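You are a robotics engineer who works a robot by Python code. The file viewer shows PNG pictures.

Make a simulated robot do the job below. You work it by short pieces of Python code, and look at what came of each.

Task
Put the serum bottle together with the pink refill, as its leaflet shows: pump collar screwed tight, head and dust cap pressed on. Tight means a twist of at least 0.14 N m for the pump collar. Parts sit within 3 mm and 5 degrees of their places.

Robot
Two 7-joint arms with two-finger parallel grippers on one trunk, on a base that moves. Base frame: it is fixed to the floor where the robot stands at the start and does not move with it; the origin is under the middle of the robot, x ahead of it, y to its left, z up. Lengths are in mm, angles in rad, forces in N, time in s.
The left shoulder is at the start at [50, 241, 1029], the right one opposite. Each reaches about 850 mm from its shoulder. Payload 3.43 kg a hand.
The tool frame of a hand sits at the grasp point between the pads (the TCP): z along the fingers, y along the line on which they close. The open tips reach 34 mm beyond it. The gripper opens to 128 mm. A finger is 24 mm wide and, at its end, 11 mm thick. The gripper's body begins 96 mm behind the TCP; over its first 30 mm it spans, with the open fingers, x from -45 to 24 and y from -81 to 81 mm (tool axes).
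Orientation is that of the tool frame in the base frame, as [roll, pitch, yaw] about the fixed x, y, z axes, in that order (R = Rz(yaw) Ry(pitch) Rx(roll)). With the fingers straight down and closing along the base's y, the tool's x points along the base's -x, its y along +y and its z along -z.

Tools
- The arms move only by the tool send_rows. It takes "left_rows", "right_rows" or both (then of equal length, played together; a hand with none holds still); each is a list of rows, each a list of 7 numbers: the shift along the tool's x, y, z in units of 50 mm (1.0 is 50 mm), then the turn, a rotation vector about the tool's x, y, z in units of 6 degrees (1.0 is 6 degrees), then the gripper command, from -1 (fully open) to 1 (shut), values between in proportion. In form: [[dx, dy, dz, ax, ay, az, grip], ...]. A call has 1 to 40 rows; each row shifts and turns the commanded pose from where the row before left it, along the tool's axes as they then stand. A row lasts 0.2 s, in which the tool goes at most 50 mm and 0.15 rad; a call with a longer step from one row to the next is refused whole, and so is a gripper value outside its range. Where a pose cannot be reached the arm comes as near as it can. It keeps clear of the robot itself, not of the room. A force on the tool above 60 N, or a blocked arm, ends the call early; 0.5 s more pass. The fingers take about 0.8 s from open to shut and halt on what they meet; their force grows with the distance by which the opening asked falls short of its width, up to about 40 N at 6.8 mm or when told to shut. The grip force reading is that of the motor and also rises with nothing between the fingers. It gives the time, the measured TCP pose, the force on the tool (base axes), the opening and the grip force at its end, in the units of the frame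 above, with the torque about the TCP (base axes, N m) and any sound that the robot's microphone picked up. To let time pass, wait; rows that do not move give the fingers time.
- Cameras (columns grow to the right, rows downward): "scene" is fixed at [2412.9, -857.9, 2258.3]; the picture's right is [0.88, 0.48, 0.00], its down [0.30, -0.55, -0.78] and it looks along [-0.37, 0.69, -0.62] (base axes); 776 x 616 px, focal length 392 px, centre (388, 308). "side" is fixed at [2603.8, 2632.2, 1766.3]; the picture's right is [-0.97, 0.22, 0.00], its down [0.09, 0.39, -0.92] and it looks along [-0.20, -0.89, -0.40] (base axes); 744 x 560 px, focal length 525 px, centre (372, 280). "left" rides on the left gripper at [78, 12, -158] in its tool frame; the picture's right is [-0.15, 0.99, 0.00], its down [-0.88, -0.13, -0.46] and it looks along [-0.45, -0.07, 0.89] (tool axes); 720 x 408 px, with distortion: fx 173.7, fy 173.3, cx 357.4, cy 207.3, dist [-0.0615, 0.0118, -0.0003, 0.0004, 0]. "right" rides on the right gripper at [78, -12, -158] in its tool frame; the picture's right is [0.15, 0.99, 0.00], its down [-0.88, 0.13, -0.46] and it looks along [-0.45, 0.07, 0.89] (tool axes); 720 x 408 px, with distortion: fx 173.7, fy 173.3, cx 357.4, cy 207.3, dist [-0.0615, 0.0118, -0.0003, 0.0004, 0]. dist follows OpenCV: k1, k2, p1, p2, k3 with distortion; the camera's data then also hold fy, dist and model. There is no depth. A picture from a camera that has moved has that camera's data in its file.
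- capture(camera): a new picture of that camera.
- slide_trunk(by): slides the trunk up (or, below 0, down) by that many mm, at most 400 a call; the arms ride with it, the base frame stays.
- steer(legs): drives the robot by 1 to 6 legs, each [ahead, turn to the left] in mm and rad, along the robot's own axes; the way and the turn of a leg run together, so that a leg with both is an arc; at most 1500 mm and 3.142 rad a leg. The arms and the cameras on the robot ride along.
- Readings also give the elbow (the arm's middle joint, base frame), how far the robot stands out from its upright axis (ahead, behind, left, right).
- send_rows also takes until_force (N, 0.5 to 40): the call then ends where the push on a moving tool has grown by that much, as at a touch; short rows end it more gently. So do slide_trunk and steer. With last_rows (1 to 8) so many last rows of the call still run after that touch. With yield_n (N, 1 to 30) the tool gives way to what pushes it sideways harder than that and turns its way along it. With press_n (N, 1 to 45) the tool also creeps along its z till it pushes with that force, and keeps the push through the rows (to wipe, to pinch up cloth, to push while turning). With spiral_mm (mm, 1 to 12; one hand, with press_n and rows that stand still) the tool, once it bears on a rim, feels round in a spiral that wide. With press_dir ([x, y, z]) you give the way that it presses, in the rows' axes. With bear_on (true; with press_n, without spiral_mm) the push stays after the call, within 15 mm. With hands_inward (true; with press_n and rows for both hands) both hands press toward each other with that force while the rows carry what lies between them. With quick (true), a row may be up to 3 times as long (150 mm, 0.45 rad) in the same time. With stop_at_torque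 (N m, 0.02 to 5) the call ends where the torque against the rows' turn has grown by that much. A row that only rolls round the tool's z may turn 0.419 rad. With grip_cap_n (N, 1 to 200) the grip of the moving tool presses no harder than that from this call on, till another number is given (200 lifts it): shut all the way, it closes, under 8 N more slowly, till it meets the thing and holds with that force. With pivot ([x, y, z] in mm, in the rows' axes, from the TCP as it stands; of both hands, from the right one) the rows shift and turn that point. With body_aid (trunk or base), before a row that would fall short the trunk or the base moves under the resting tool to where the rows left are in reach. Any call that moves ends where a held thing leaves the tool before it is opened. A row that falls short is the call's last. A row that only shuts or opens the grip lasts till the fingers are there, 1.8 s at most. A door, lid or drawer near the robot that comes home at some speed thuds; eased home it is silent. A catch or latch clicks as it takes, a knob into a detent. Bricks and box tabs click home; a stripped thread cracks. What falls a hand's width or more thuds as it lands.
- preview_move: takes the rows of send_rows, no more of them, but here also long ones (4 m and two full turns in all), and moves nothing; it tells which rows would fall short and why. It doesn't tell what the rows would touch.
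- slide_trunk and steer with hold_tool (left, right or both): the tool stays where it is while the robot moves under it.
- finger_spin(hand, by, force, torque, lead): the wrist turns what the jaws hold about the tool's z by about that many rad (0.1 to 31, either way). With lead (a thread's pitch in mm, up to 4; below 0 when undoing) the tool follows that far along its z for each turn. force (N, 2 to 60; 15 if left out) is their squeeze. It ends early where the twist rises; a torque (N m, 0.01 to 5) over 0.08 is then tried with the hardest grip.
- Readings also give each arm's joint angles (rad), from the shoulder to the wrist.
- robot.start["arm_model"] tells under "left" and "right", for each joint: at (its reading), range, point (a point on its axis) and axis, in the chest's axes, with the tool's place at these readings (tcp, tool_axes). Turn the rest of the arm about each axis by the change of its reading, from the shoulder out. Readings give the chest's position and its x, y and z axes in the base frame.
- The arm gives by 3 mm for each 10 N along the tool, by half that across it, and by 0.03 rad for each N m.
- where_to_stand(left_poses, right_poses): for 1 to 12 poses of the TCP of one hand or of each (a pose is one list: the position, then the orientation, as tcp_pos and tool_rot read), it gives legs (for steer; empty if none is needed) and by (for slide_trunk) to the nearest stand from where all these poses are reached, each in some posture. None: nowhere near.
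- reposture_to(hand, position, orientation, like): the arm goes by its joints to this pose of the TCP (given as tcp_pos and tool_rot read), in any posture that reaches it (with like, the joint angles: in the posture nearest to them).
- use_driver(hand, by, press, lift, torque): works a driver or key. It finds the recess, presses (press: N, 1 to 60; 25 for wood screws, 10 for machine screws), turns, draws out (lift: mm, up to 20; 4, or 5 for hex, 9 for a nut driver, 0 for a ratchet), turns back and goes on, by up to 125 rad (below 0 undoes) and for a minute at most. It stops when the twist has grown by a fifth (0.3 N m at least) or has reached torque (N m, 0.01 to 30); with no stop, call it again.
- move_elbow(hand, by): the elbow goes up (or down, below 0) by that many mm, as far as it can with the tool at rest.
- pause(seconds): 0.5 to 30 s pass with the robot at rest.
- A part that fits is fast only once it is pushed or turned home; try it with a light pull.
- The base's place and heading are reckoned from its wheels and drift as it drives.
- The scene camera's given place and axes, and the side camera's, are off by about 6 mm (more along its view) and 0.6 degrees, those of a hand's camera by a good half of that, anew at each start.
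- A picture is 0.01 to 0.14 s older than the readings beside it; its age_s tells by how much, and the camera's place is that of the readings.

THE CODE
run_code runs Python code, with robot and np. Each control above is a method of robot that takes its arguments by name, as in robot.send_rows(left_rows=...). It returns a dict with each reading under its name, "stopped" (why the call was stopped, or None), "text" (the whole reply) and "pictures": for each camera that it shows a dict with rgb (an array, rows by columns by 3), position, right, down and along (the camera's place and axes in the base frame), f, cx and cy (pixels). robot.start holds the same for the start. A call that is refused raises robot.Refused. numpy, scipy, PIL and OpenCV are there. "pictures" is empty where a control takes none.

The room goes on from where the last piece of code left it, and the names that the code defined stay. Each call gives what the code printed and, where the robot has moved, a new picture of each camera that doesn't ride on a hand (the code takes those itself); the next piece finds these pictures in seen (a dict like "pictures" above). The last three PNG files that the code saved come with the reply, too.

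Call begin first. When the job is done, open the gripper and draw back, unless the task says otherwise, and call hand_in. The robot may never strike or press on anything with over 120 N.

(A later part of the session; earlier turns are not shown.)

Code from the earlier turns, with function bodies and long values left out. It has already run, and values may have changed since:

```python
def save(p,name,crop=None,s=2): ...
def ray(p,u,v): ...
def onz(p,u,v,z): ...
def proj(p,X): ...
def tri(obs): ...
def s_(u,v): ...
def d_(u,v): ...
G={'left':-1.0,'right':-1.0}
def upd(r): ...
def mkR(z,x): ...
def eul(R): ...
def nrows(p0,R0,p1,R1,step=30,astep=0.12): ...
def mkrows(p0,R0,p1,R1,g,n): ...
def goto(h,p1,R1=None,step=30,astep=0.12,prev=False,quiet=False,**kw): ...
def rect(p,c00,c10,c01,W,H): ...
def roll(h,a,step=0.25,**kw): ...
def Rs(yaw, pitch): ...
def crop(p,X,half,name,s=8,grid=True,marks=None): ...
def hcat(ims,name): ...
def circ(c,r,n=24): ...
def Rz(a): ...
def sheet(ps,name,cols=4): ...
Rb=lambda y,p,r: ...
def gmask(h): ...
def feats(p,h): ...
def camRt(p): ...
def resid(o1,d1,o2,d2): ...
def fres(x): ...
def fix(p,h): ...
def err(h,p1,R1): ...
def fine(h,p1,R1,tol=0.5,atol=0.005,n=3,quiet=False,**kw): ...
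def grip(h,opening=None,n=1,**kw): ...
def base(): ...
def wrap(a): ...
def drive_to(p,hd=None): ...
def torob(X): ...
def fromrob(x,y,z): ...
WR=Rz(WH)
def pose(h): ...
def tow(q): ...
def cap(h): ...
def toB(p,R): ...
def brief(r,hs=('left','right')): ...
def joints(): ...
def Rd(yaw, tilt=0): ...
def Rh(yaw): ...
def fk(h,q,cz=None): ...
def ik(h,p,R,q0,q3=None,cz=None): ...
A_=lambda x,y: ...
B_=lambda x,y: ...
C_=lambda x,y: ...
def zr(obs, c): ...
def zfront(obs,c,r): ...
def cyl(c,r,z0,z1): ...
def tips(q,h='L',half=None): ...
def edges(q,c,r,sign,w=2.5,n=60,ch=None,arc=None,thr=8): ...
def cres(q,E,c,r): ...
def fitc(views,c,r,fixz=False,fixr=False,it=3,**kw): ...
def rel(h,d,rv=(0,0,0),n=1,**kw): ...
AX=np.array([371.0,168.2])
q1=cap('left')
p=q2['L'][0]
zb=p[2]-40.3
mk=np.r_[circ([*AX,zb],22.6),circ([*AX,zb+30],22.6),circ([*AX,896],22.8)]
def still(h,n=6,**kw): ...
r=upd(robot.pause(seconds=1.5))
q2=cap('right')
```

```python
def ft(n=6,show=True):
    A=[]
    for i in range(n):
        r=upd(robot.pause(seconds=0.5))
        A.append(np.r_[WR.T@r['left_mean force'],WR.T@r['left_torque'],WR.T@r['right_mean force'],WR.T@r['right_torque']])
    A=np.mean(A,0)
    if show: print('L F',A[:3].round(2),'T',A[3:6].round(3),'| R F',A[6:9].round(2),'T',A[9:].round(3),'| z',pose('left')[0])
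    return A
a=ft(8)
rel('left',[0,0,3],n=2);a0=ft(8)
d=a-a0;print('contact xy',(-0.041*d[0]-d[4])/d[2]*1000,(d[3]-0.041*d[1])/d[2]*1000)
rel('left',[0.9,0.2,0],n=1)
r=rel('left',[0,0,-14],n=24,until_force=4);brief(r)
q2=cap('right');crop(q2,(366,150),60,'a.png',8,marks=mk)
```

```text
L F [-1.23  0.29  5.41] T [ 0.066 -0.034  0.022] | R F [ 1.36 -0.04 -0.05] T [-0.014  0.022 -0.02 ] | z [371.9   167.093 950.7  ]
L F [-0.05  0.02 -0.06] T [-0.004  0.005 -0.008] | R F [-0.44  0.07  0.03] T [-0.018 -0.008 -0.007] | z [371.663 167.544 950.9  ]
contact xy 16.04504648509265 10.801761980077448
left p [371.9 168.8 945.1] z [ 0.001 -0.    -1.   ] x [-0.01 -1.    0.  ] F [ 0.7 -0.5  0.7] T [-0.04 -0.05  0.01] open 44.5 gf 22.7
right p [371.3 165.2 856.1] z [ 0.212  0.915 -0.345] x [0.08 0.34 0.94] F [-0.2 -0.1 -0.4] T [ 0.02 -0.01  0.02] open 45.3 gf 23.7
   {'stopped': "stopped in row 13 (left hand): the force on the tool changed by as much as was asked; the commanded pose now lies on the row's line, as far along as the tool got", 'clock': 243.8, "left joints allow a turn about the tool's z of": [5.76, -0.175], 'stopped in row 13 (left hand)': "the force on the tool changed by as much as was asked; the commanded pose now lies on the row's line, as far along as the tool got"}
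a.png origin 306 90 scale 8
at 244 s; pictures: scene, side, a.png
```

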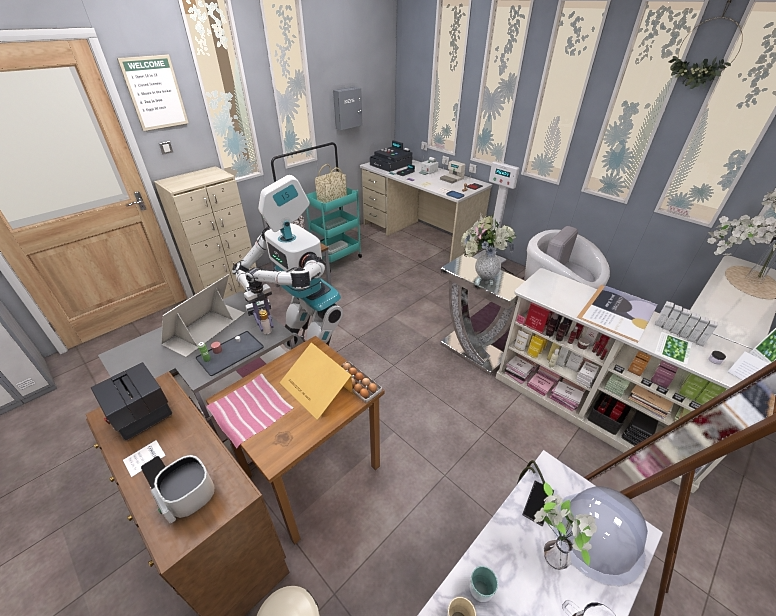

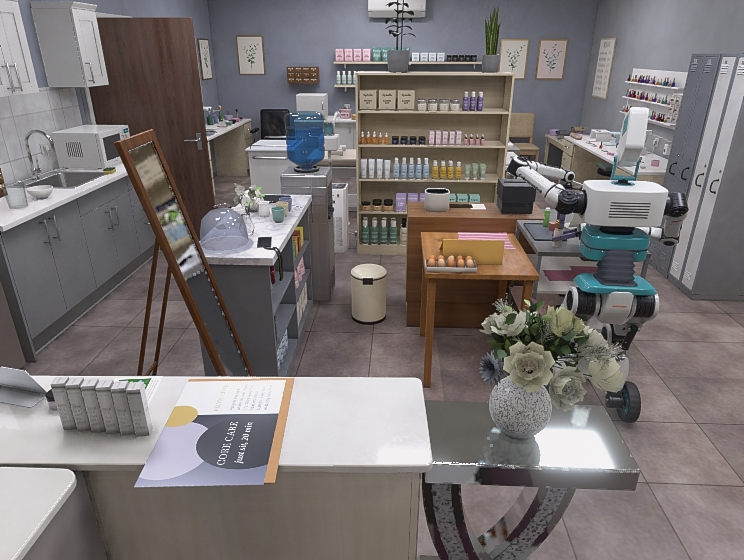

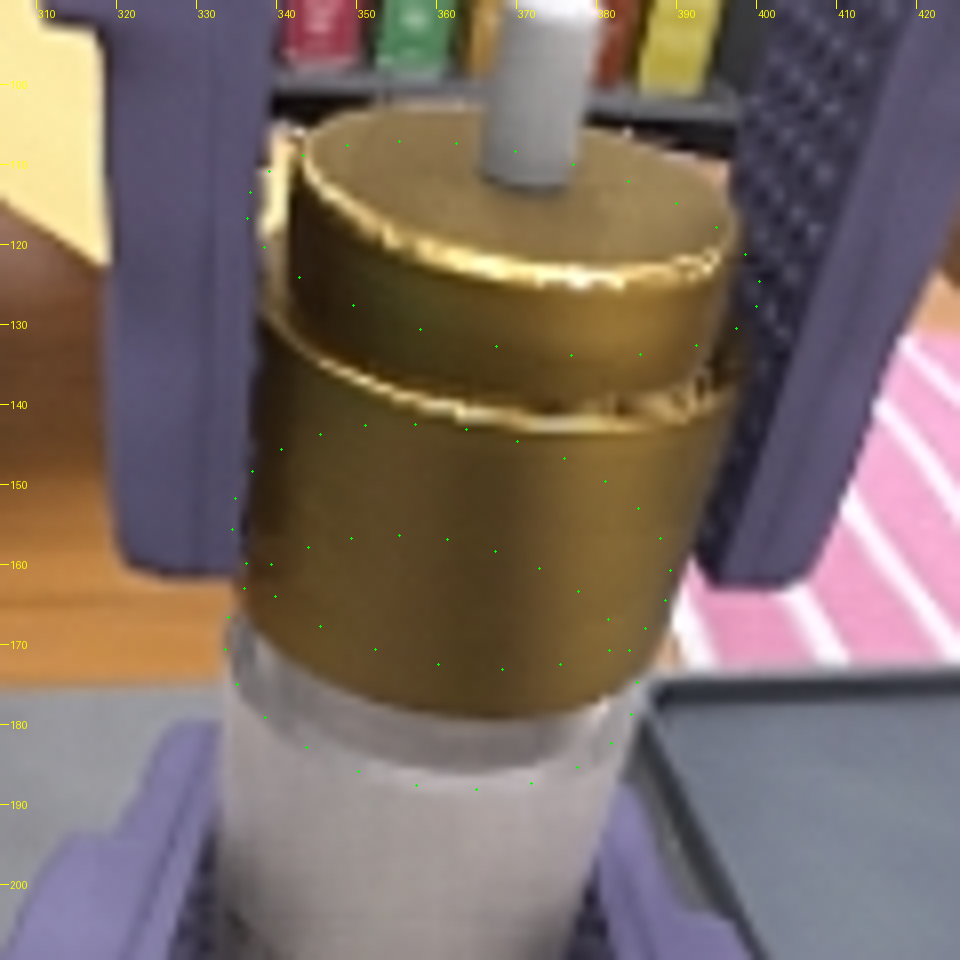

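```python
r=still('left',10,press_n=5,bear_on=True)
a=ft(8);d=a-a0;print('contact xy',(-0.041*d[0]-d[4])/d[2]*1000,(d[3]-0.041*d[1])/d[2]*1000)
qs=cap('right')
TURN=0
def yawL(): 
    R=pose('left')[1];return np.arctan2(R[1,0],R[0,0])
def screw(a,step=0.1,tq=0.1,pn=4):
    global TURN
    y0=yawL();n=int(np.ceil(abs(a)/step));rows=[[0,0,0,0,0,a/n/np.radians(6),G['left']]]*n
    kw={'stop_at_torque':tq}
    if pn: kw['press_n']=pn
    r=upd(robot.send_rows(left_rows=rows,**kw));d=wrap(y0-yawL());TURN+=d;brief(r);print('turned',round(d,3),'total',round(TURN,3));return r
r=screw(1.57,step=0.08,tq=0.1)
a=ft(4)
q2=cap('right');hcat([crop(qs,(366,165),60,None,6),crop(q2,(366,165),60,None,6)],'a.png')
```

```text
left p [372.  168.6 945.1] z [ 0.001 -0.    -1.   ] x [-0.01 -1.    0.  ] F [-0.9  1.   5.2] T [ 0.03  0.04 -0.01] open 44.5 gf 23.1
right p [371.4 165.1 856.1] z [ 0.212  0.915 -0.345] x [0.08 0.34 0.94] F [ 1.5 -0.9 -0.5] T [0.01 0.07 0.01] open 45.3 gf 24.0
   {'stopped': None, 'clock': 245.9, 'left_still pressing with': 5, "left joints allow a turn about the tool's z of": [5.76, -0.175]}
L F [-1.22  1.19  4.78] T [ 0.025 -0.015  0.001] | R F [ 1.23 -0.87 -0.04] T [0.021 0.025 0.005] | z [371.983 168.577 945.1  ]
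contact xy 14.106146646482404 -3.8248828803751826
left p [372.7 167.6 944.6] z [-0.004  0.005 -1.   ] x [-1.    0.01  0.  ] F [-1.6  1.2  3.8] T [0.02 0.07 0.05] open 44.5 gf 23.7
right p [371.4 164.  855.3] z [ 0.21   0.915 -0.344] x [0.08 0.33 0.94] F [ 0.8 -2.1  0.4] T [ 0.12  0.02 -0.04] open 45.3 gf 23.6
   {'stopped': None, 'clock': 254.4, "left joints allow a turn about the tool's z of": [4.189, -1.745]}
turned 1.566 total 1.566
L F [-1.17  2.18  3.03] T [0.025 0.065 0.025] | R F [ 0.89 -1.71 -0.02] T [ 0.107  0.018 -0.04 ] | z [372.707 167.54  944.6  ]
at 256 s; pictures: scene, side, a.png
```

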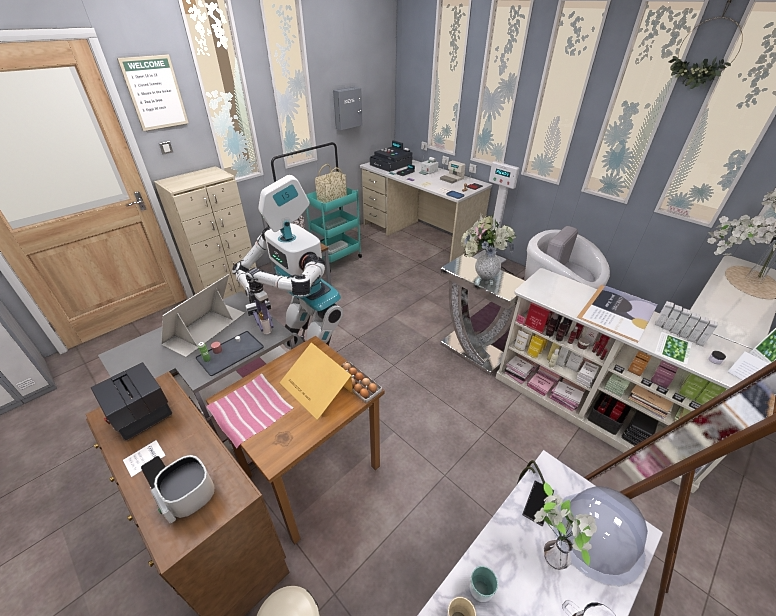

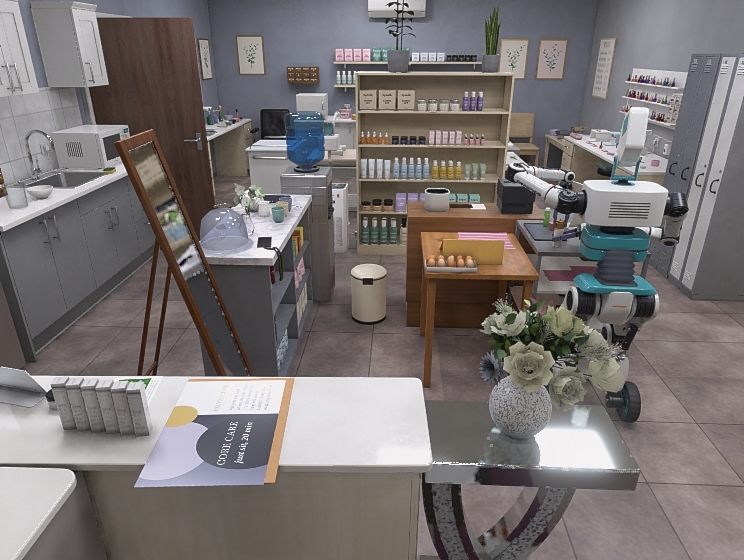

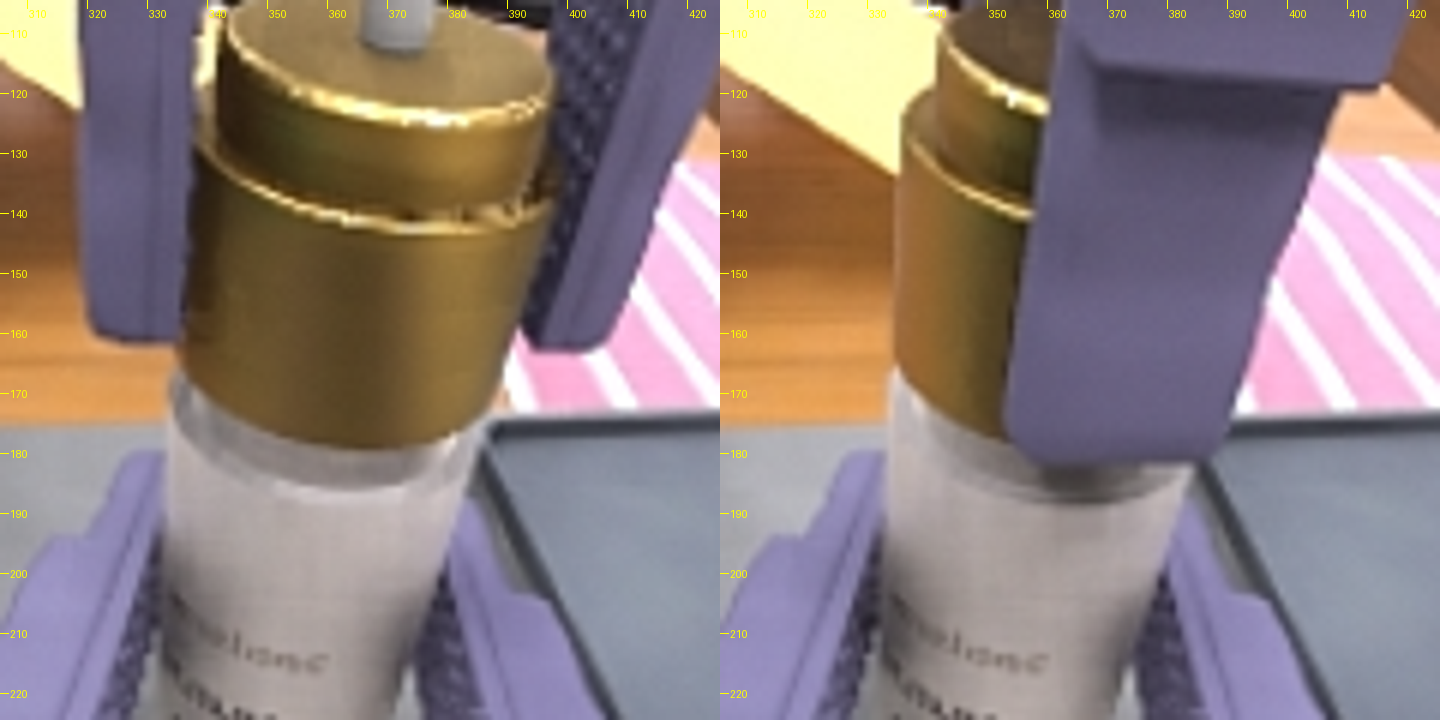

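```python
r=screw(1.57,step=0.08,tq=0.1);a=ft(3);q3=cap('right')
if not r['stopped']:
    r=screw(2.35,step=0.08,tq=0.1);a=ft(3)
q4=cap('right');hcat([crop(q,(366,160),50,None,5) for q in(qs,q3,q4)],'a.png')
```

```text
left p [372.5 168.9 943.6] z [-0.004  0.    -1.   ] x [0.01 1.   0.  ] F [0.  0.6 2.4] T [-0.04 -0.    0.05] open 44.5 gf 23.2
right p [371.3 164.  855.2] z [ 0.212  0.914 -0.346] x [0.08 0.34 0.94] F [ 0.9 -1.8  0.6] T [ 0.07 -0.02 -0.07] open 45.3 gf 23.4
   {'stopped': None, 'clock': 260.8, "left joints allow a turn about the tool's z of": [2.618, -3.316]}
turned 1.571 total 3.137
L F [-0.48  1.07  3.2 ] T [-0.017 -0.002  0.047] | R F [ 0.4  -1.49  0.1 ] T [ 0.047 -0.007 -0.027] | z [372.474 169.035 943.6  ]
left p [372.6 167.9 943.6] z [ 0.003  0.001 -1.   ] x [ 0.71 -0.71  0.  ] F [-0.5 -0.2  3.2] T [0.03 0.01 0.  ] open 44.5 gf 22.5
right p [371.2 164.1 855.2] z [ 0.211  0.915 -0.345] x [0.08 0.34 0.94] F [ 1.  -0.   0.4] T [-0.05 -0.07 -0.05] open 45.3 gf 24.0
   {'stopped': None, 'clock': 268.6, "left joints allow a turn about the tool's z of": [0.349, -5.585]}
turned 2.352 total 5.489
L F [0.15 0.53 3.42] T [-0.022  0.028  0.04 ] | R F [ 0.04 -0.81  0.07] T [-0.014 -0.022 -0.033] | z [372.594 167.923 943.6  ]
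at 270 s; pictures: scene, side, a.png
```

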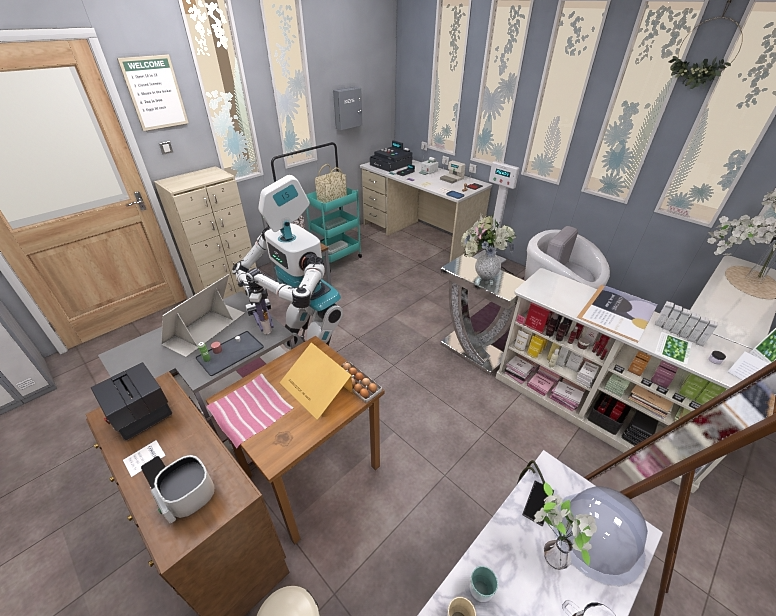

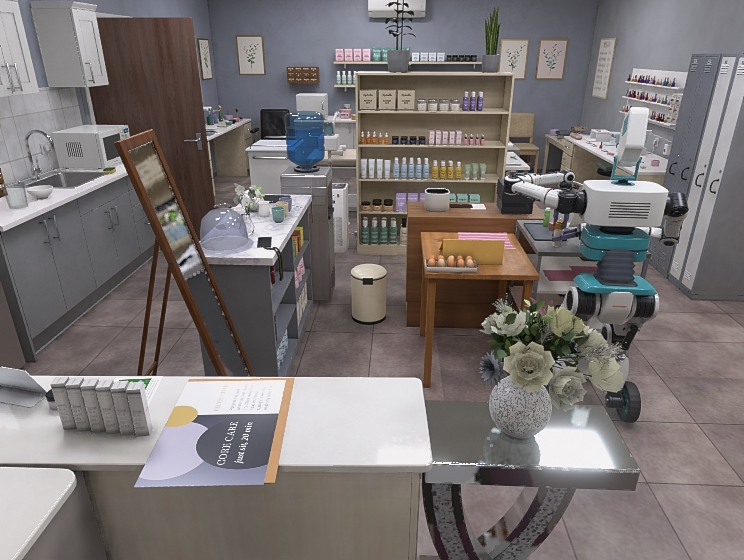

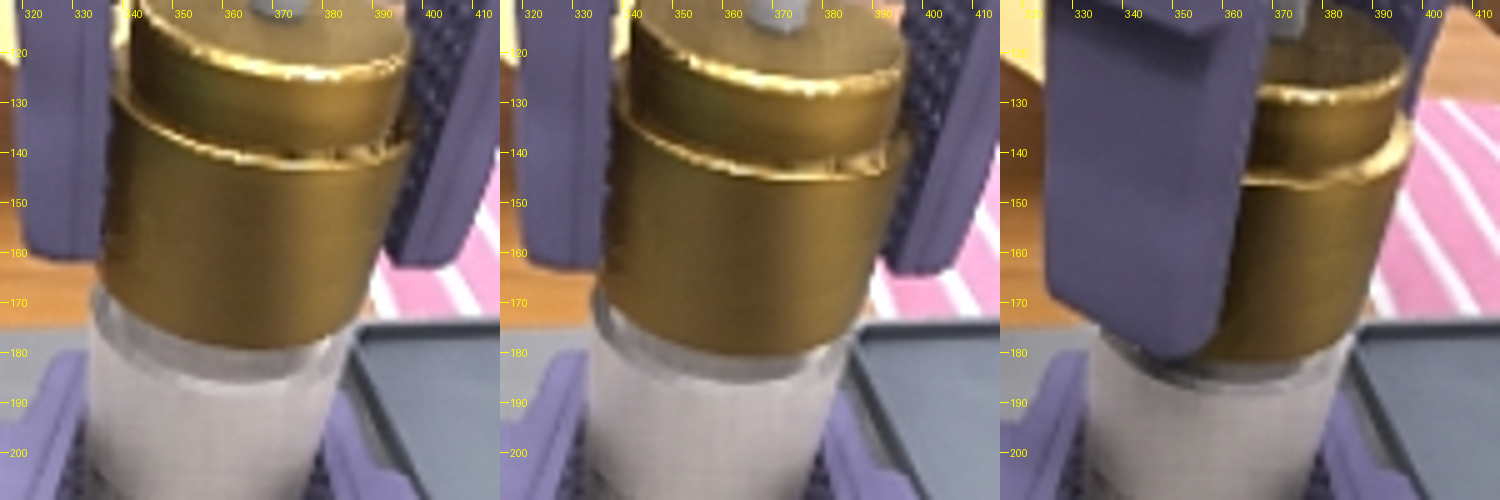

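```python
def regrip(back):
    rel('left',[0,0,0.8]);grip('left',55)
    roll('left',-back,step=0.3)
    grip('left',None,grip_cap_n=22)
regrip(5.49)
a=ft(3)
r=screw(3.14,step=0.08,tq=0.1);a=ft(3);q3=cap('right')
hcat([crop(q,(366,160),50,None,6) for q in(qs,q3)],'a.png')
```

```text
left p [373.4 168.5 941.1] z [ 0.001  0.003 -1.   ] x [ 0.71 -0.71 -0.  ] F [-0.4 -1.2 -0.3] T [ 0.04 -0.03  0.02] open 54.7 gf 0.0
   {'stopped': None, 'clock': 271.2, "left joints allow a turn about the tool's z of": [0.349, -5.585]}
left p [372.9 168.1 941.4] z [-0.002  0.005 -1.   ] x [-0. -1. -0.] F [ 0.1 -0.1 -0.2] T [-0.02  0.    0.  ] open 54.7 gf 0.1
   {'stopped': None, 'clock': 275.4, "left joints allow a turn about the tool's z of": [5.76, -0.175]}
left p [371.7 168.  941.5] z [-0.002  0.004 -1.   ] x [-0. -1. -0.] F [ 0.1  0.7 -0.1] T [ 0.01 -0.03 -0.01] open 45.3 gf 19.1
   {'stopped': None, 'clock': 276.5, "left joints allow a turn about the tool's z of": [5.76, -0.175]}
L F [-0.21  0.19 -0.06] T [-0.012 -0.031  0.003] | R F [ 0.17 -0.05  0.22] T [-0.012 -0.007 -0.017] | z [371.741 167.984 941.5  ]
left p [373.2 169.4 940. ] z [-0.002  0.006 -1.   ] x [0.   1.   0.01] F [-1.3  3.8  5.5] T [-0.02  0.03  0.03] open 45.0 gf 19.5
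right p [371.3 163.6 855.3] z [ 0.212  0.916 -0.341] x [0.08 0.33 0.94] F [ 0.7 -3.1  0.2] T [ 0.27 -0.02 -0.02] open 45.3 gf 24.0
   {'stopped': None, 'clock': 286.4, "left joints allow a turn about the tool's z of": [2.618, -3.316]}
turned 3.14 total 8.629
L F [-0.81  3.95  5.66] T [-0.001  0.038  0.027] | R F [ 1.47 -3.25 -0.07] T [ 0.225 -0.02  -0.027] | z [373.213 169.357 940.   ]
at 288 s; pictures: scene, side, a.png
```

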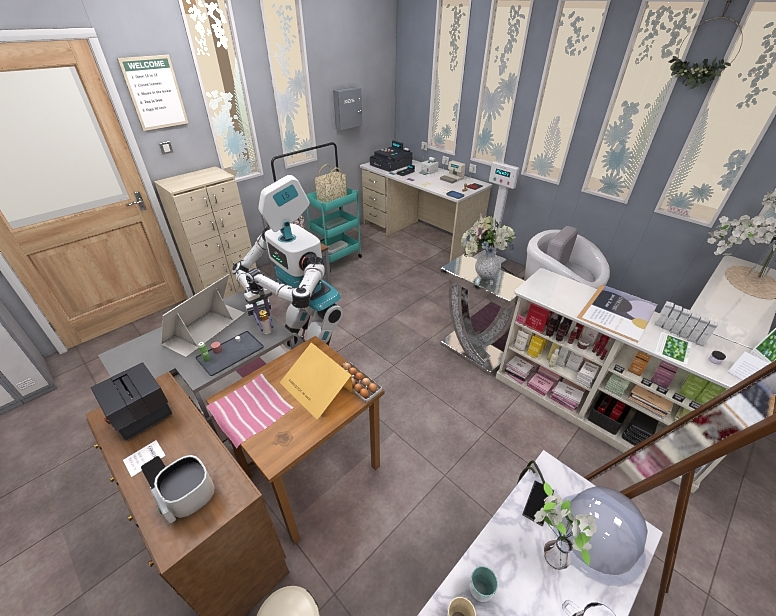

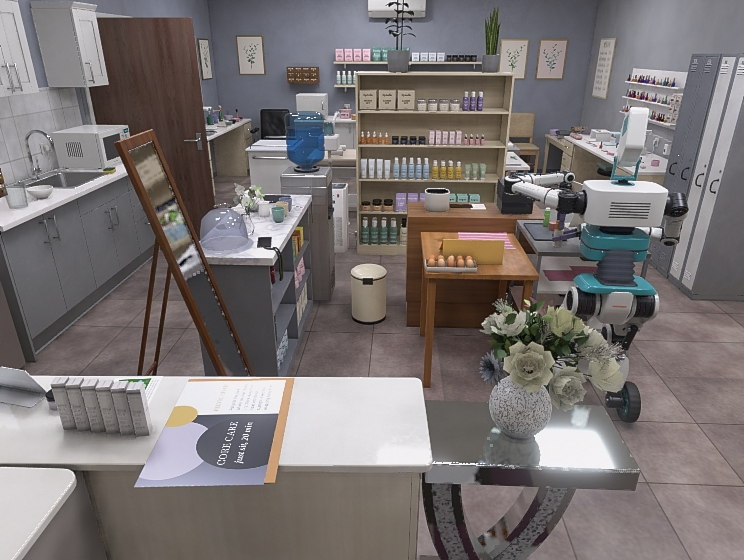

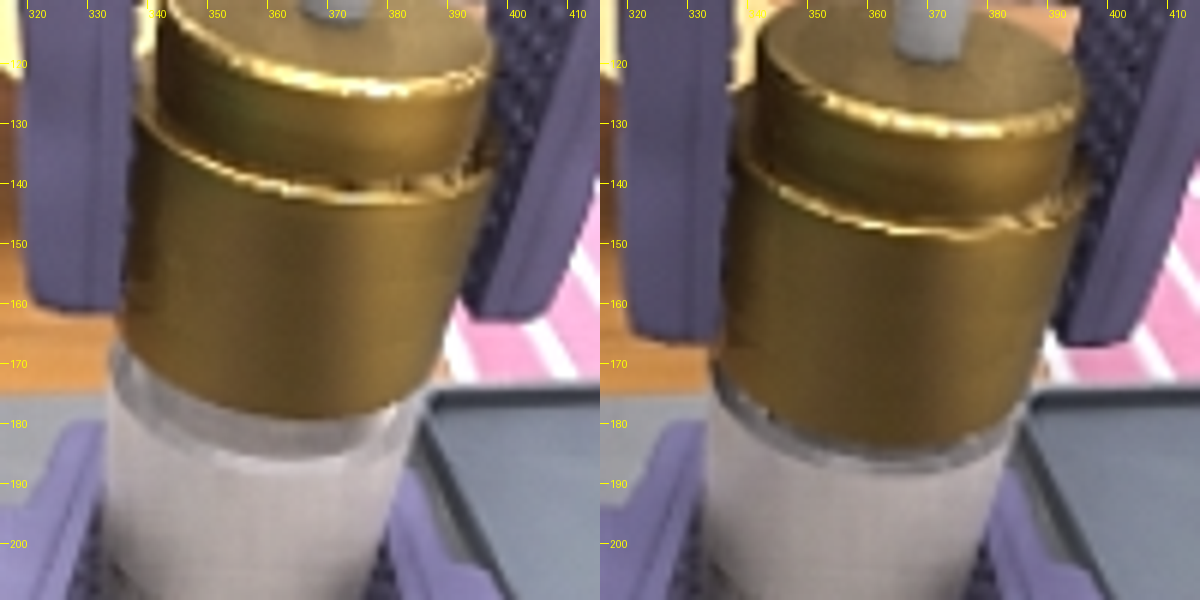

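```python
rel('left',[-0.1,0.4,0])
r=screw(2.35,step=0.06,tq=0.09);a=ft(3)
if not r['stopped']:
    regrip(5.49);a=ft(3)
    r=screw(2.0,step=0.05,tq=0.09);a=ft(3)
q3=cap('right')
hcat([crop(q,(366,160),50,None,6) for q in(qs,q3)],'a.png')
```

```text
left p [372.5 168.3 939.1] z [ 0.003  0.    -1.   ] x [ 0.71 -0.71  0.  ] F [0.8 0.  3.6] T [-0.01 -0.    0.02] open 45.0 gf 19.2
right p [370.9 164.1 855.2] z [ 0.211  0.914 -0.346] x [0.08 0.34 0.94] F [-1.5 -1.8 -0.2] T [-0.05 -0.02  0.03] open 45.3 gf 23.7
   {'stopped': None, 'clock': 296.6, "left joints allow a turn about the tool's z of": [0.349, -5.585]}
turned 2.356 total 10.985
L F [0.89 0.07 3.42] T [0.016 0.029 0.023] | R F [-1.36 -0.73 -0.04] T [-0.043 -0.044 -0.04 ] | z [372.48  168.307 939.1  ]
left p [372.1 168.8 937.9] z [ 0.  0. -1.] x [ 0.71 -0.71  0.  ] F [0.5 0.6 0.4] T [0.   0.02 0.05] open 54.7 gf 0.0
   {'stopped': None, 'clock': 299.3, "left joints allow a turn about the tool's z of": [0.349, -5.585]}
left p [372.4 168.5 938.3] z [ 0.     0.001 -1.   ] x [-0.01 -1.   -0.  ] F [ 0.1 -0.4 -0.3] T [0.   0.   0.01] open 54.7 gf 0.0
   {'stopped': None, 'clock': 303.6, "left joints allow a turn about the tool's z of": [5.76, 0.0]}
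left p [372.5 168.6 938.4] z [ 0.001  0.002 -1.   ] x [-0.01 -1.   -0.  ] F [ 0.3  0.6 -1.4] T [-0.03  0.04  0.01] open 44.7 gf 19.6
   {'stopped': None, 'clock': 304.5, "left joints allow a turn about the tool's z of": [5.76, 0.0]}
L F [ 0.2  -0.04  0.18] T [-0.005  0.016  0.007] | R F [-0.23  0.24  0.03] T [-0.027 -0.001 -0.003] | z [372.491 168.623 938.4  ]
left p [372.2 168.6 937.5] z [-0.001  0.005 -1.   ] x [-0.91  0.42  0.  ] F [-1.9  2.8  2.4] T [0.05 0.04 0.03] open 44.7 gf 19.0
right p [371.4 163.9 855.3] z [ 0.212  0.916 -0.342] x [0.08 0.33 0.94] F [ 1.6 -1.9 -0.6] T [ 0.12 -0.01 -0.03] open 45.3 gf 23.6
   {'stopped': None, 'clock': 314.4, "left joints allow a turn about the tool's z of": [3.84, -2.094]}
turned 1.994 total 12.979
L F [-1.5   2.44  3.32] T [0.058 0.038 0.037] | R F [ 1.57 -1.94  0.01] T [ 0.099  0.029 -0.023] | z [372.147 168.73  937.5  ]
at 316 s; pictures: scene, side, a.png
```

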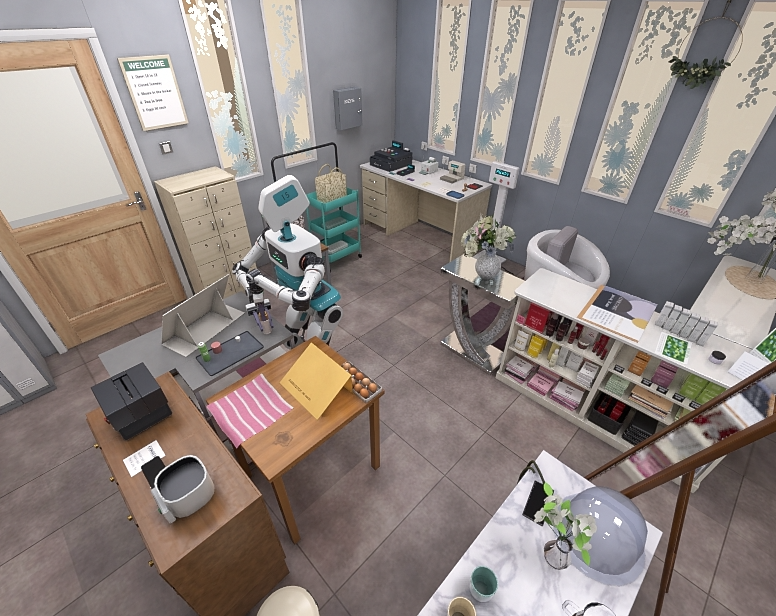

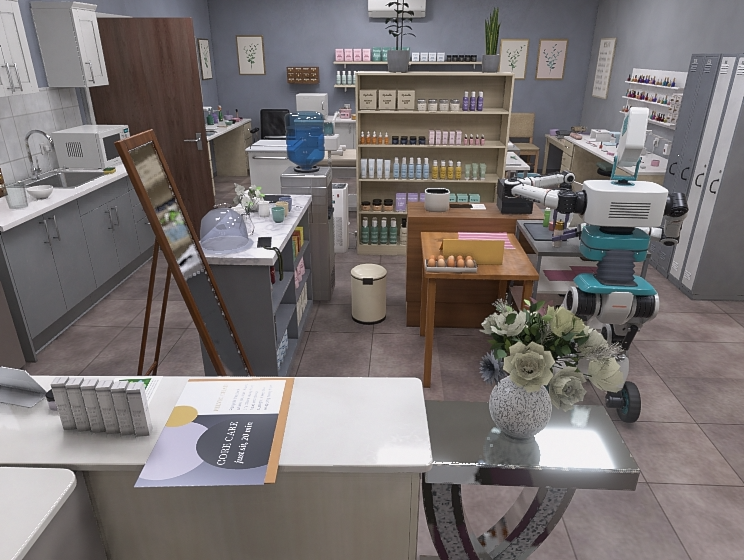

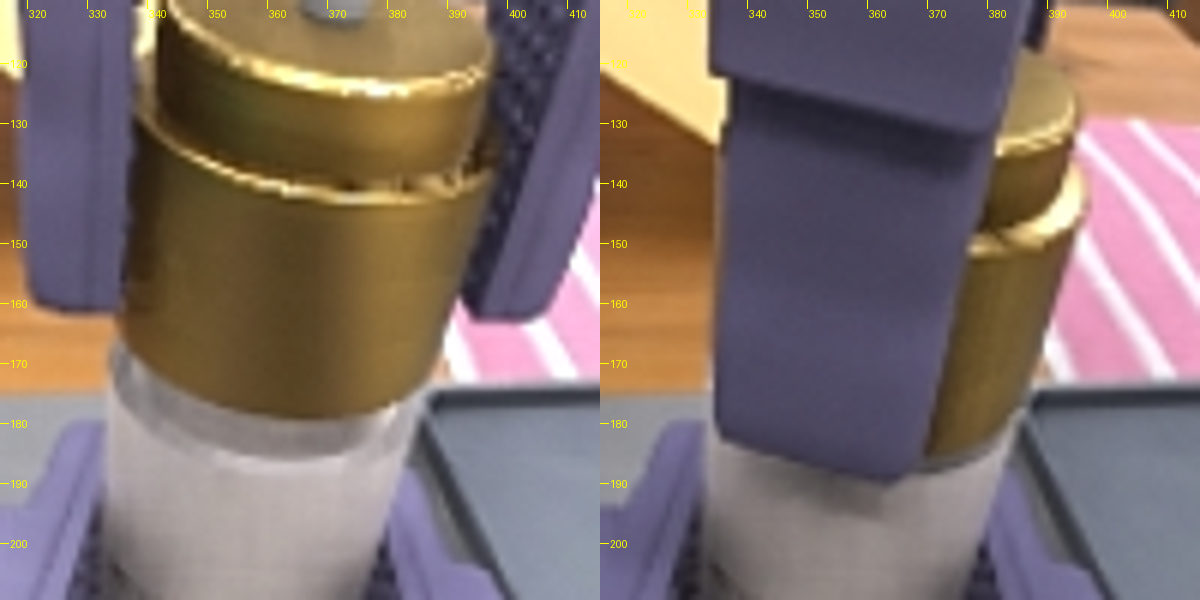

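```python
for k in range(2):
    r=screw(1.4,step=0.035,tq=0.08);a=ft(4)
    if r['stopped'] or a[5]>0.09: break
q3=cap('right')
hcat([crop(q,(366,160),50,None,6) for q in(qs,q3)],'a.png')
```

```text
left p [372.  168.7 936.8] z [-0.001  0.007 -1.   ] x [0.26 0.97 0.01] F [-0.   1.8  3.6] T [-0.09  0.07 -0.01] open 44.7 gf 19.5
right p [371.2 163.8 855.3] z [ 0.213  0.915 -0.343] x [0.08 0.33 0.94] F [ 0.4 -1.6 -0.7] T [ 0.04  0.02 -0.03] open 45.3 gf 23.4
   {'stopped': None, 'clock': 324.2, "left joints allow a turn about the tool's z of": [2.443, -3.491]}
turned 1.399 total 14.378
L F [-0.36  1.81  2.81] T [-0.041  0.061  0.022] | R F [ 0.4  -2.03 -0.02] T [ 0.089  0.    -0.032] | z [371.898 168.865 936.7  ]
left p [373.3 168.8 936.7] z [ 0.003  0.002 -1.   ] x [ 1.  -0.1  0. ] F [0.7 1.7 5.9] T [0.01 0.03 0.01] open 44.7 gf 18.7
right p [371.  164.  855.2] z [ 0.211  0.914 -0.346] x [0.08 0.34 0.94] F [ 0.3 -1.3 -0.1] T [-0.05 -0.03 -0.06] open 45.3 gf 23.3
   {'stopped': None, 'clock': 334.6, "left joints allow a turn about the tool's z of": [1.047, -4.887]}
turned 1.406 total 15.784
L F [0.24 1.32 5.66] T [0.02  0.037 0.027] | R F [-0.59 -1.34  0.14] T [-0.034 -0.036 -0.035] | z [373.258 168.85  936.7  ]
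at 337 s; pictures: scene, side, a.png
```

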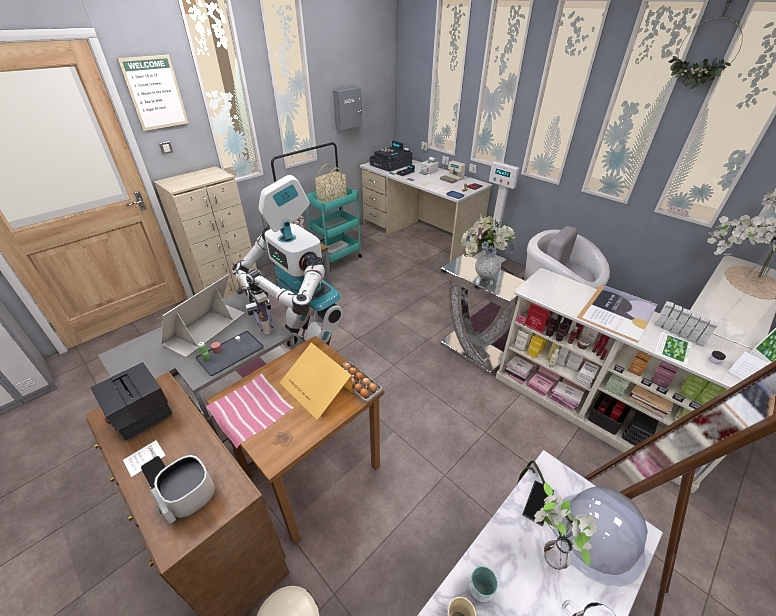

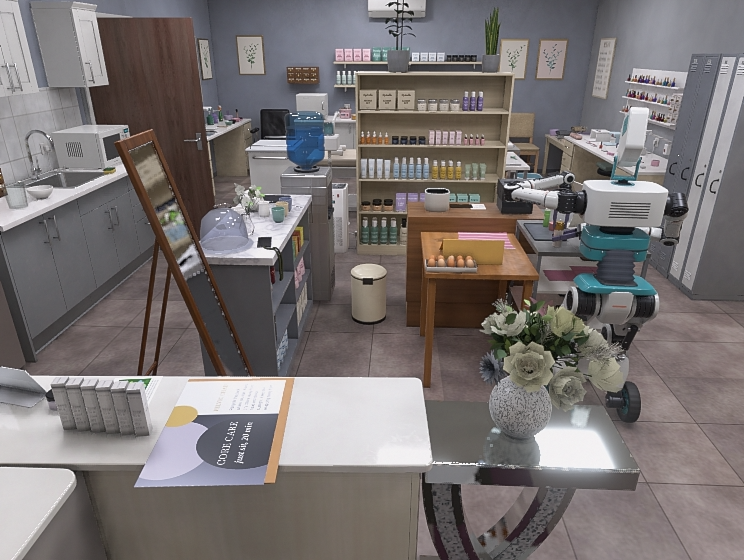

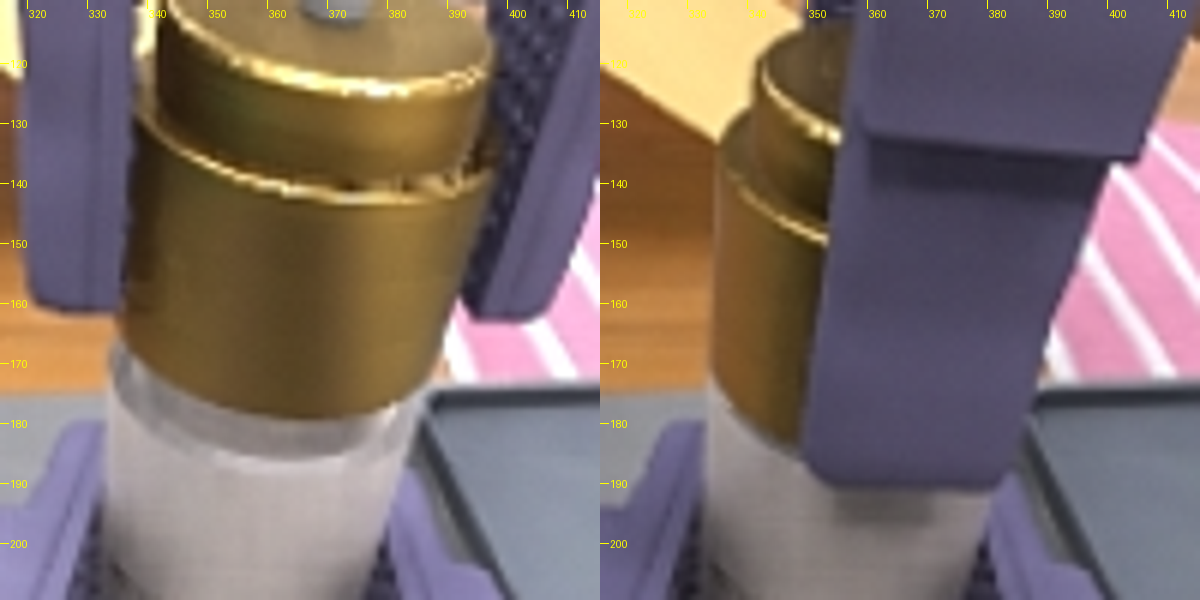

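```python
regrip(4.7);a=ft(4);qn=cap('right')
for k in range(4):
    r=screw(0.9,step=0.0226,tq=0.08);a=ft(4)
    if r['stopped'] or a[5]>0.08: break
q3=cap('right')
hcat([crop(q,(366,175),50,None,6) for q in(qn,q3)],'a.png')
```

```text
left p [372.2 167.7 934.5] z [ 0.001  0.002 -1.   ] x [ 1.  -0.1  0. ] F [ 0.4 -0.2  0. ] T [-0.01  0.01 -0.02] open 55.1 gf 0.2
   {'stopped': None, 'clock': 337.8, "left joints allow a turn about the tool's z of": [1.047, -4.887]}
left p [372.5 167.7 935. ] z [ 0.001  0.001 -1.   ] x [-0.11 -0.99 -0.  ] F [-0.5  0.6 -0.1] T [-0.01  0.01  0.01] open 55.1 gf 0.2
   {'stopped': None, 'clock': 341.5, "left joints allow a turn about the tool's z of": [5.76, -0.175]}
left p [372.1 167.8 934.9] z [-0.001  0.001 -1.   ] x [-0.11 -0.99 -0.  ] F [-0.7  0.9 -0.3] T [-0.02  0.03  0.04] open 44.6 gf 19.3
   {'stopped': None, 'clock': 342.4, "left joints allow a turn about the tool's z of": [5.76, -0.175]}
L F [-0.37  0.12  0.11] T [ 0.01   0.    -0.005] | R F [0.35 0.09 0.09] T [-0.026 -0.028 -0.017] | z [372.114 167.782 934.9  ]
left p [372.7 168.5 934.8] z [ 0.001  0.002 -1.   ] x [-0.85 -0.53 -0.  ] F [0.  0.9 5.6] T [0.01 0.02 0.03] open 44.6 gf 19.4
right p [371.3 164.2 855.2] z [ 0.212  0.915 -0.344] x [0.08 0.33 0.94] F [ 1.1 -1.1  0.9] T [ 0.01 -0.02 -0.05] open 45.3 gf 23.6
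   {'stopped': None, 'clock': 352.8, "left joints allow a turn about the tool's z of": [4.887, -1.047]}
turned 0.896 total 16.68
L F [-0.39  1.26  5.39] T [-0.001 -0.006  0.038] | R F [ 0.89 -0.73 -0.12] T [-0.002 -0.011 -0.017] | z [372.74  168.488 934.8  ]
left p [372.7 168.9 934.4] z [ 0.001  0.002 -1.   ] x [-0.94  0.33  0.  ] F [-1.8  1.5  4.1] T [0.08 0.1  0.03] open 44.6 gf 18.6
right p [371.2 164.1 855.2] z [ 0.211  0.915 -0.344] x [0.08 0.33 0.94] F [-0.  -2.1 -0.2] T [-0.03 -0.02  0.  ] open 45.3 gf 23.8
   {'stopped': None, 'clock': 363.2, "left joints allow a turn about the tool's z of": [3.84, -1.92]}
turned 0.902 total 17.582
L F [-1.4   1.5   3.51] T [0.059 0.091 0.027] | R F [ 0.95 -1.19 -0.02] T [-0.008 -0.018 -0.027] | z [372.722 168.9   934.4  ]
left p [372.1 167.8 933.6] z [ 0.     0.004 -1.   ] x [-0.33  0.94  0.  ] F [-1.2  3.6  6. ] T [0.07 0.06 0.11] open 44.6 gf 19.4
right p [371.4 163.8 855.3] z [ 0.214  0.914 -0.344] x [0.08 0.33 0.94] F [ 0.3 -2.6 -0.1] T [ 0.06 -0.   -0.09] open 45.3 gf 23.3
   {'stopped': None, 'clock': 374.2, "left joints allow a turn about the tool's z of": [2.967, -2.793]}
turned 0.894 total 18.476
L F [-0.78  2.7   3.66] T [0.044 0.036 0.11 ] | R F [ 0.88 -1.98  0.22] T [ 0.093  0.012 -0.097] | z [372.114 167.782 933.6  ]
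at 376 s; pictures: scene, side, a.png
```

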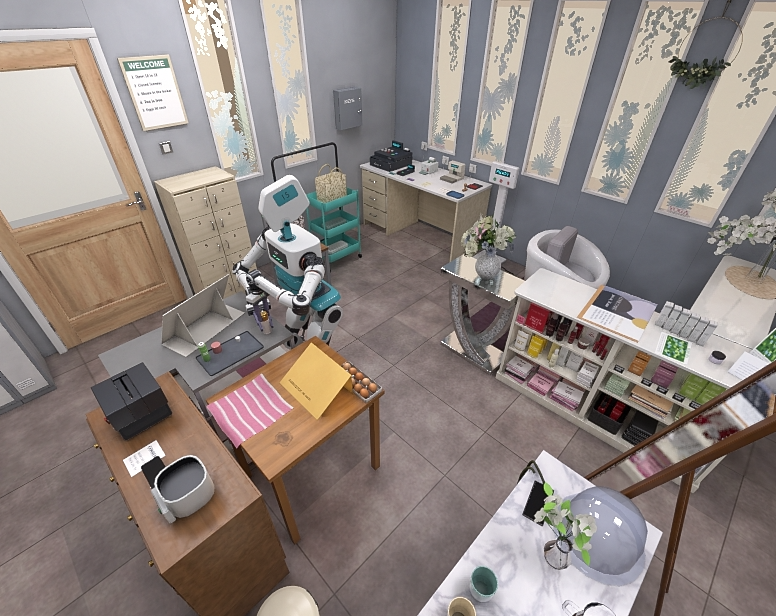

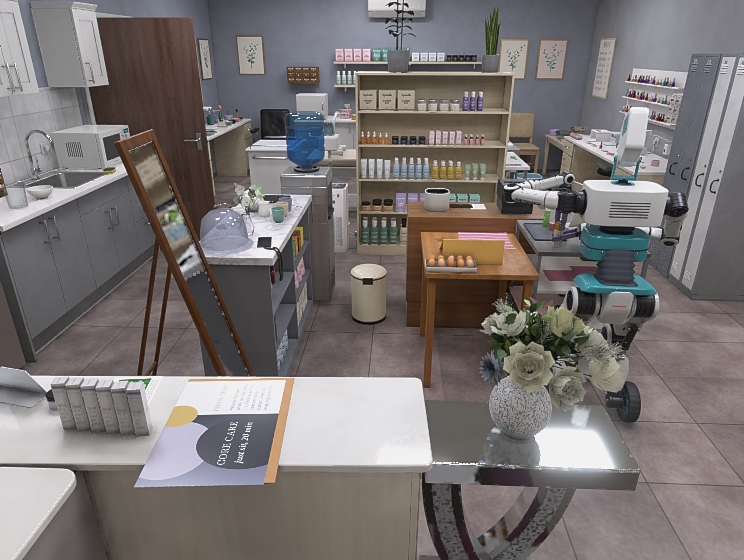

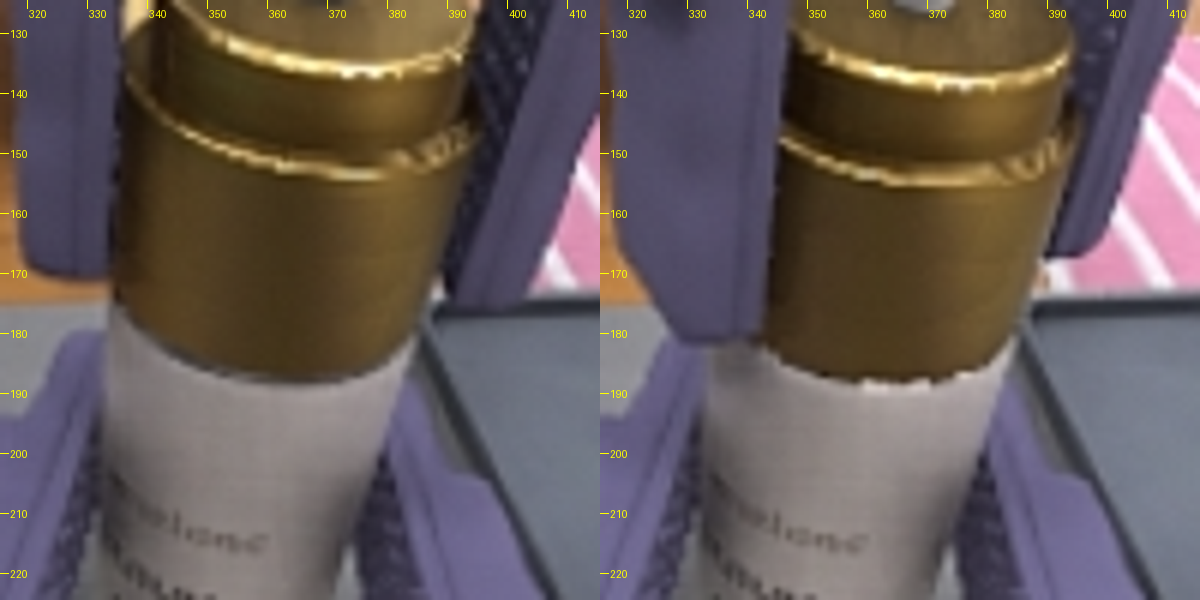

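```python
for k in range(14):
    r=upd(robot.send_rows(left_rows=[[0,0,0,0,0,0.015/np.radians(6),G['left']]]*2));TURN+=0.03
    if r['stopped'] or 'sound' in r['text'] : print(r['text'])
    a=ft(6);tq=(a[5]-a[11])/2;print(k,round(TURN,3),round(tq,3))
    if tq>0.195: break
q3=cap('right')
hcat([crop(q,(366,185),50,None,6) for q in(qn,q3)],'a.png')
```

```text
L F [0.   1.96 3.05] T [ 0.001 -0.021  0.128] | R F [ 0.2  -1.96 -0.07] T [ 0.088 -0.01  -0.105] | z [371.99  167.849 933.6  ]
0 18.506 0.117
L F [-0.66  1.08  2.85] T [-0.024  0.028  0.128] | R F [ 0.45 -1.4   0.1 ] T [ 0.011  0.005 -0.137] | z [372.221 168.126 933.5  ]
1 18.536 0.132
L F [0.1  1.86 3.08] T [ 0.029 -0.028  0.14 ] | R F [ 0.07 -1.51 -0.02] T [ 0.051 -0.014 -0.143] | z [372.057 167.974 933.6  ]
2 18.566 0.142
L F [-1.37  1.89  3.38] T [-0.006  0.031  0.147] | R F [ 0.95 -1.78  0.18] T [ 0.069  0.079 -0.163] | z [372.498 167.895 933.6  ]
3 18.596 0.155
L F [0.85 2.01 3.21] T [0.003 0.003 0.157] | R F [-0.32 -1.91 -0.08] T [ 0.073 -0.072 -0.172] | z [371.894 167.821 933.5  ]
4 18.626 0.164
L F [-1.6   1.76  3.47] T [0.001 0.045 0.2  ] | R F [ 1.15 -1.57  0.08] T [ 0.039  0.064 -0.205] | z [372.594 167.923 933.5  ]
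5 18.656 0.202
at 398 s; pictures: scene, side, a.png
```

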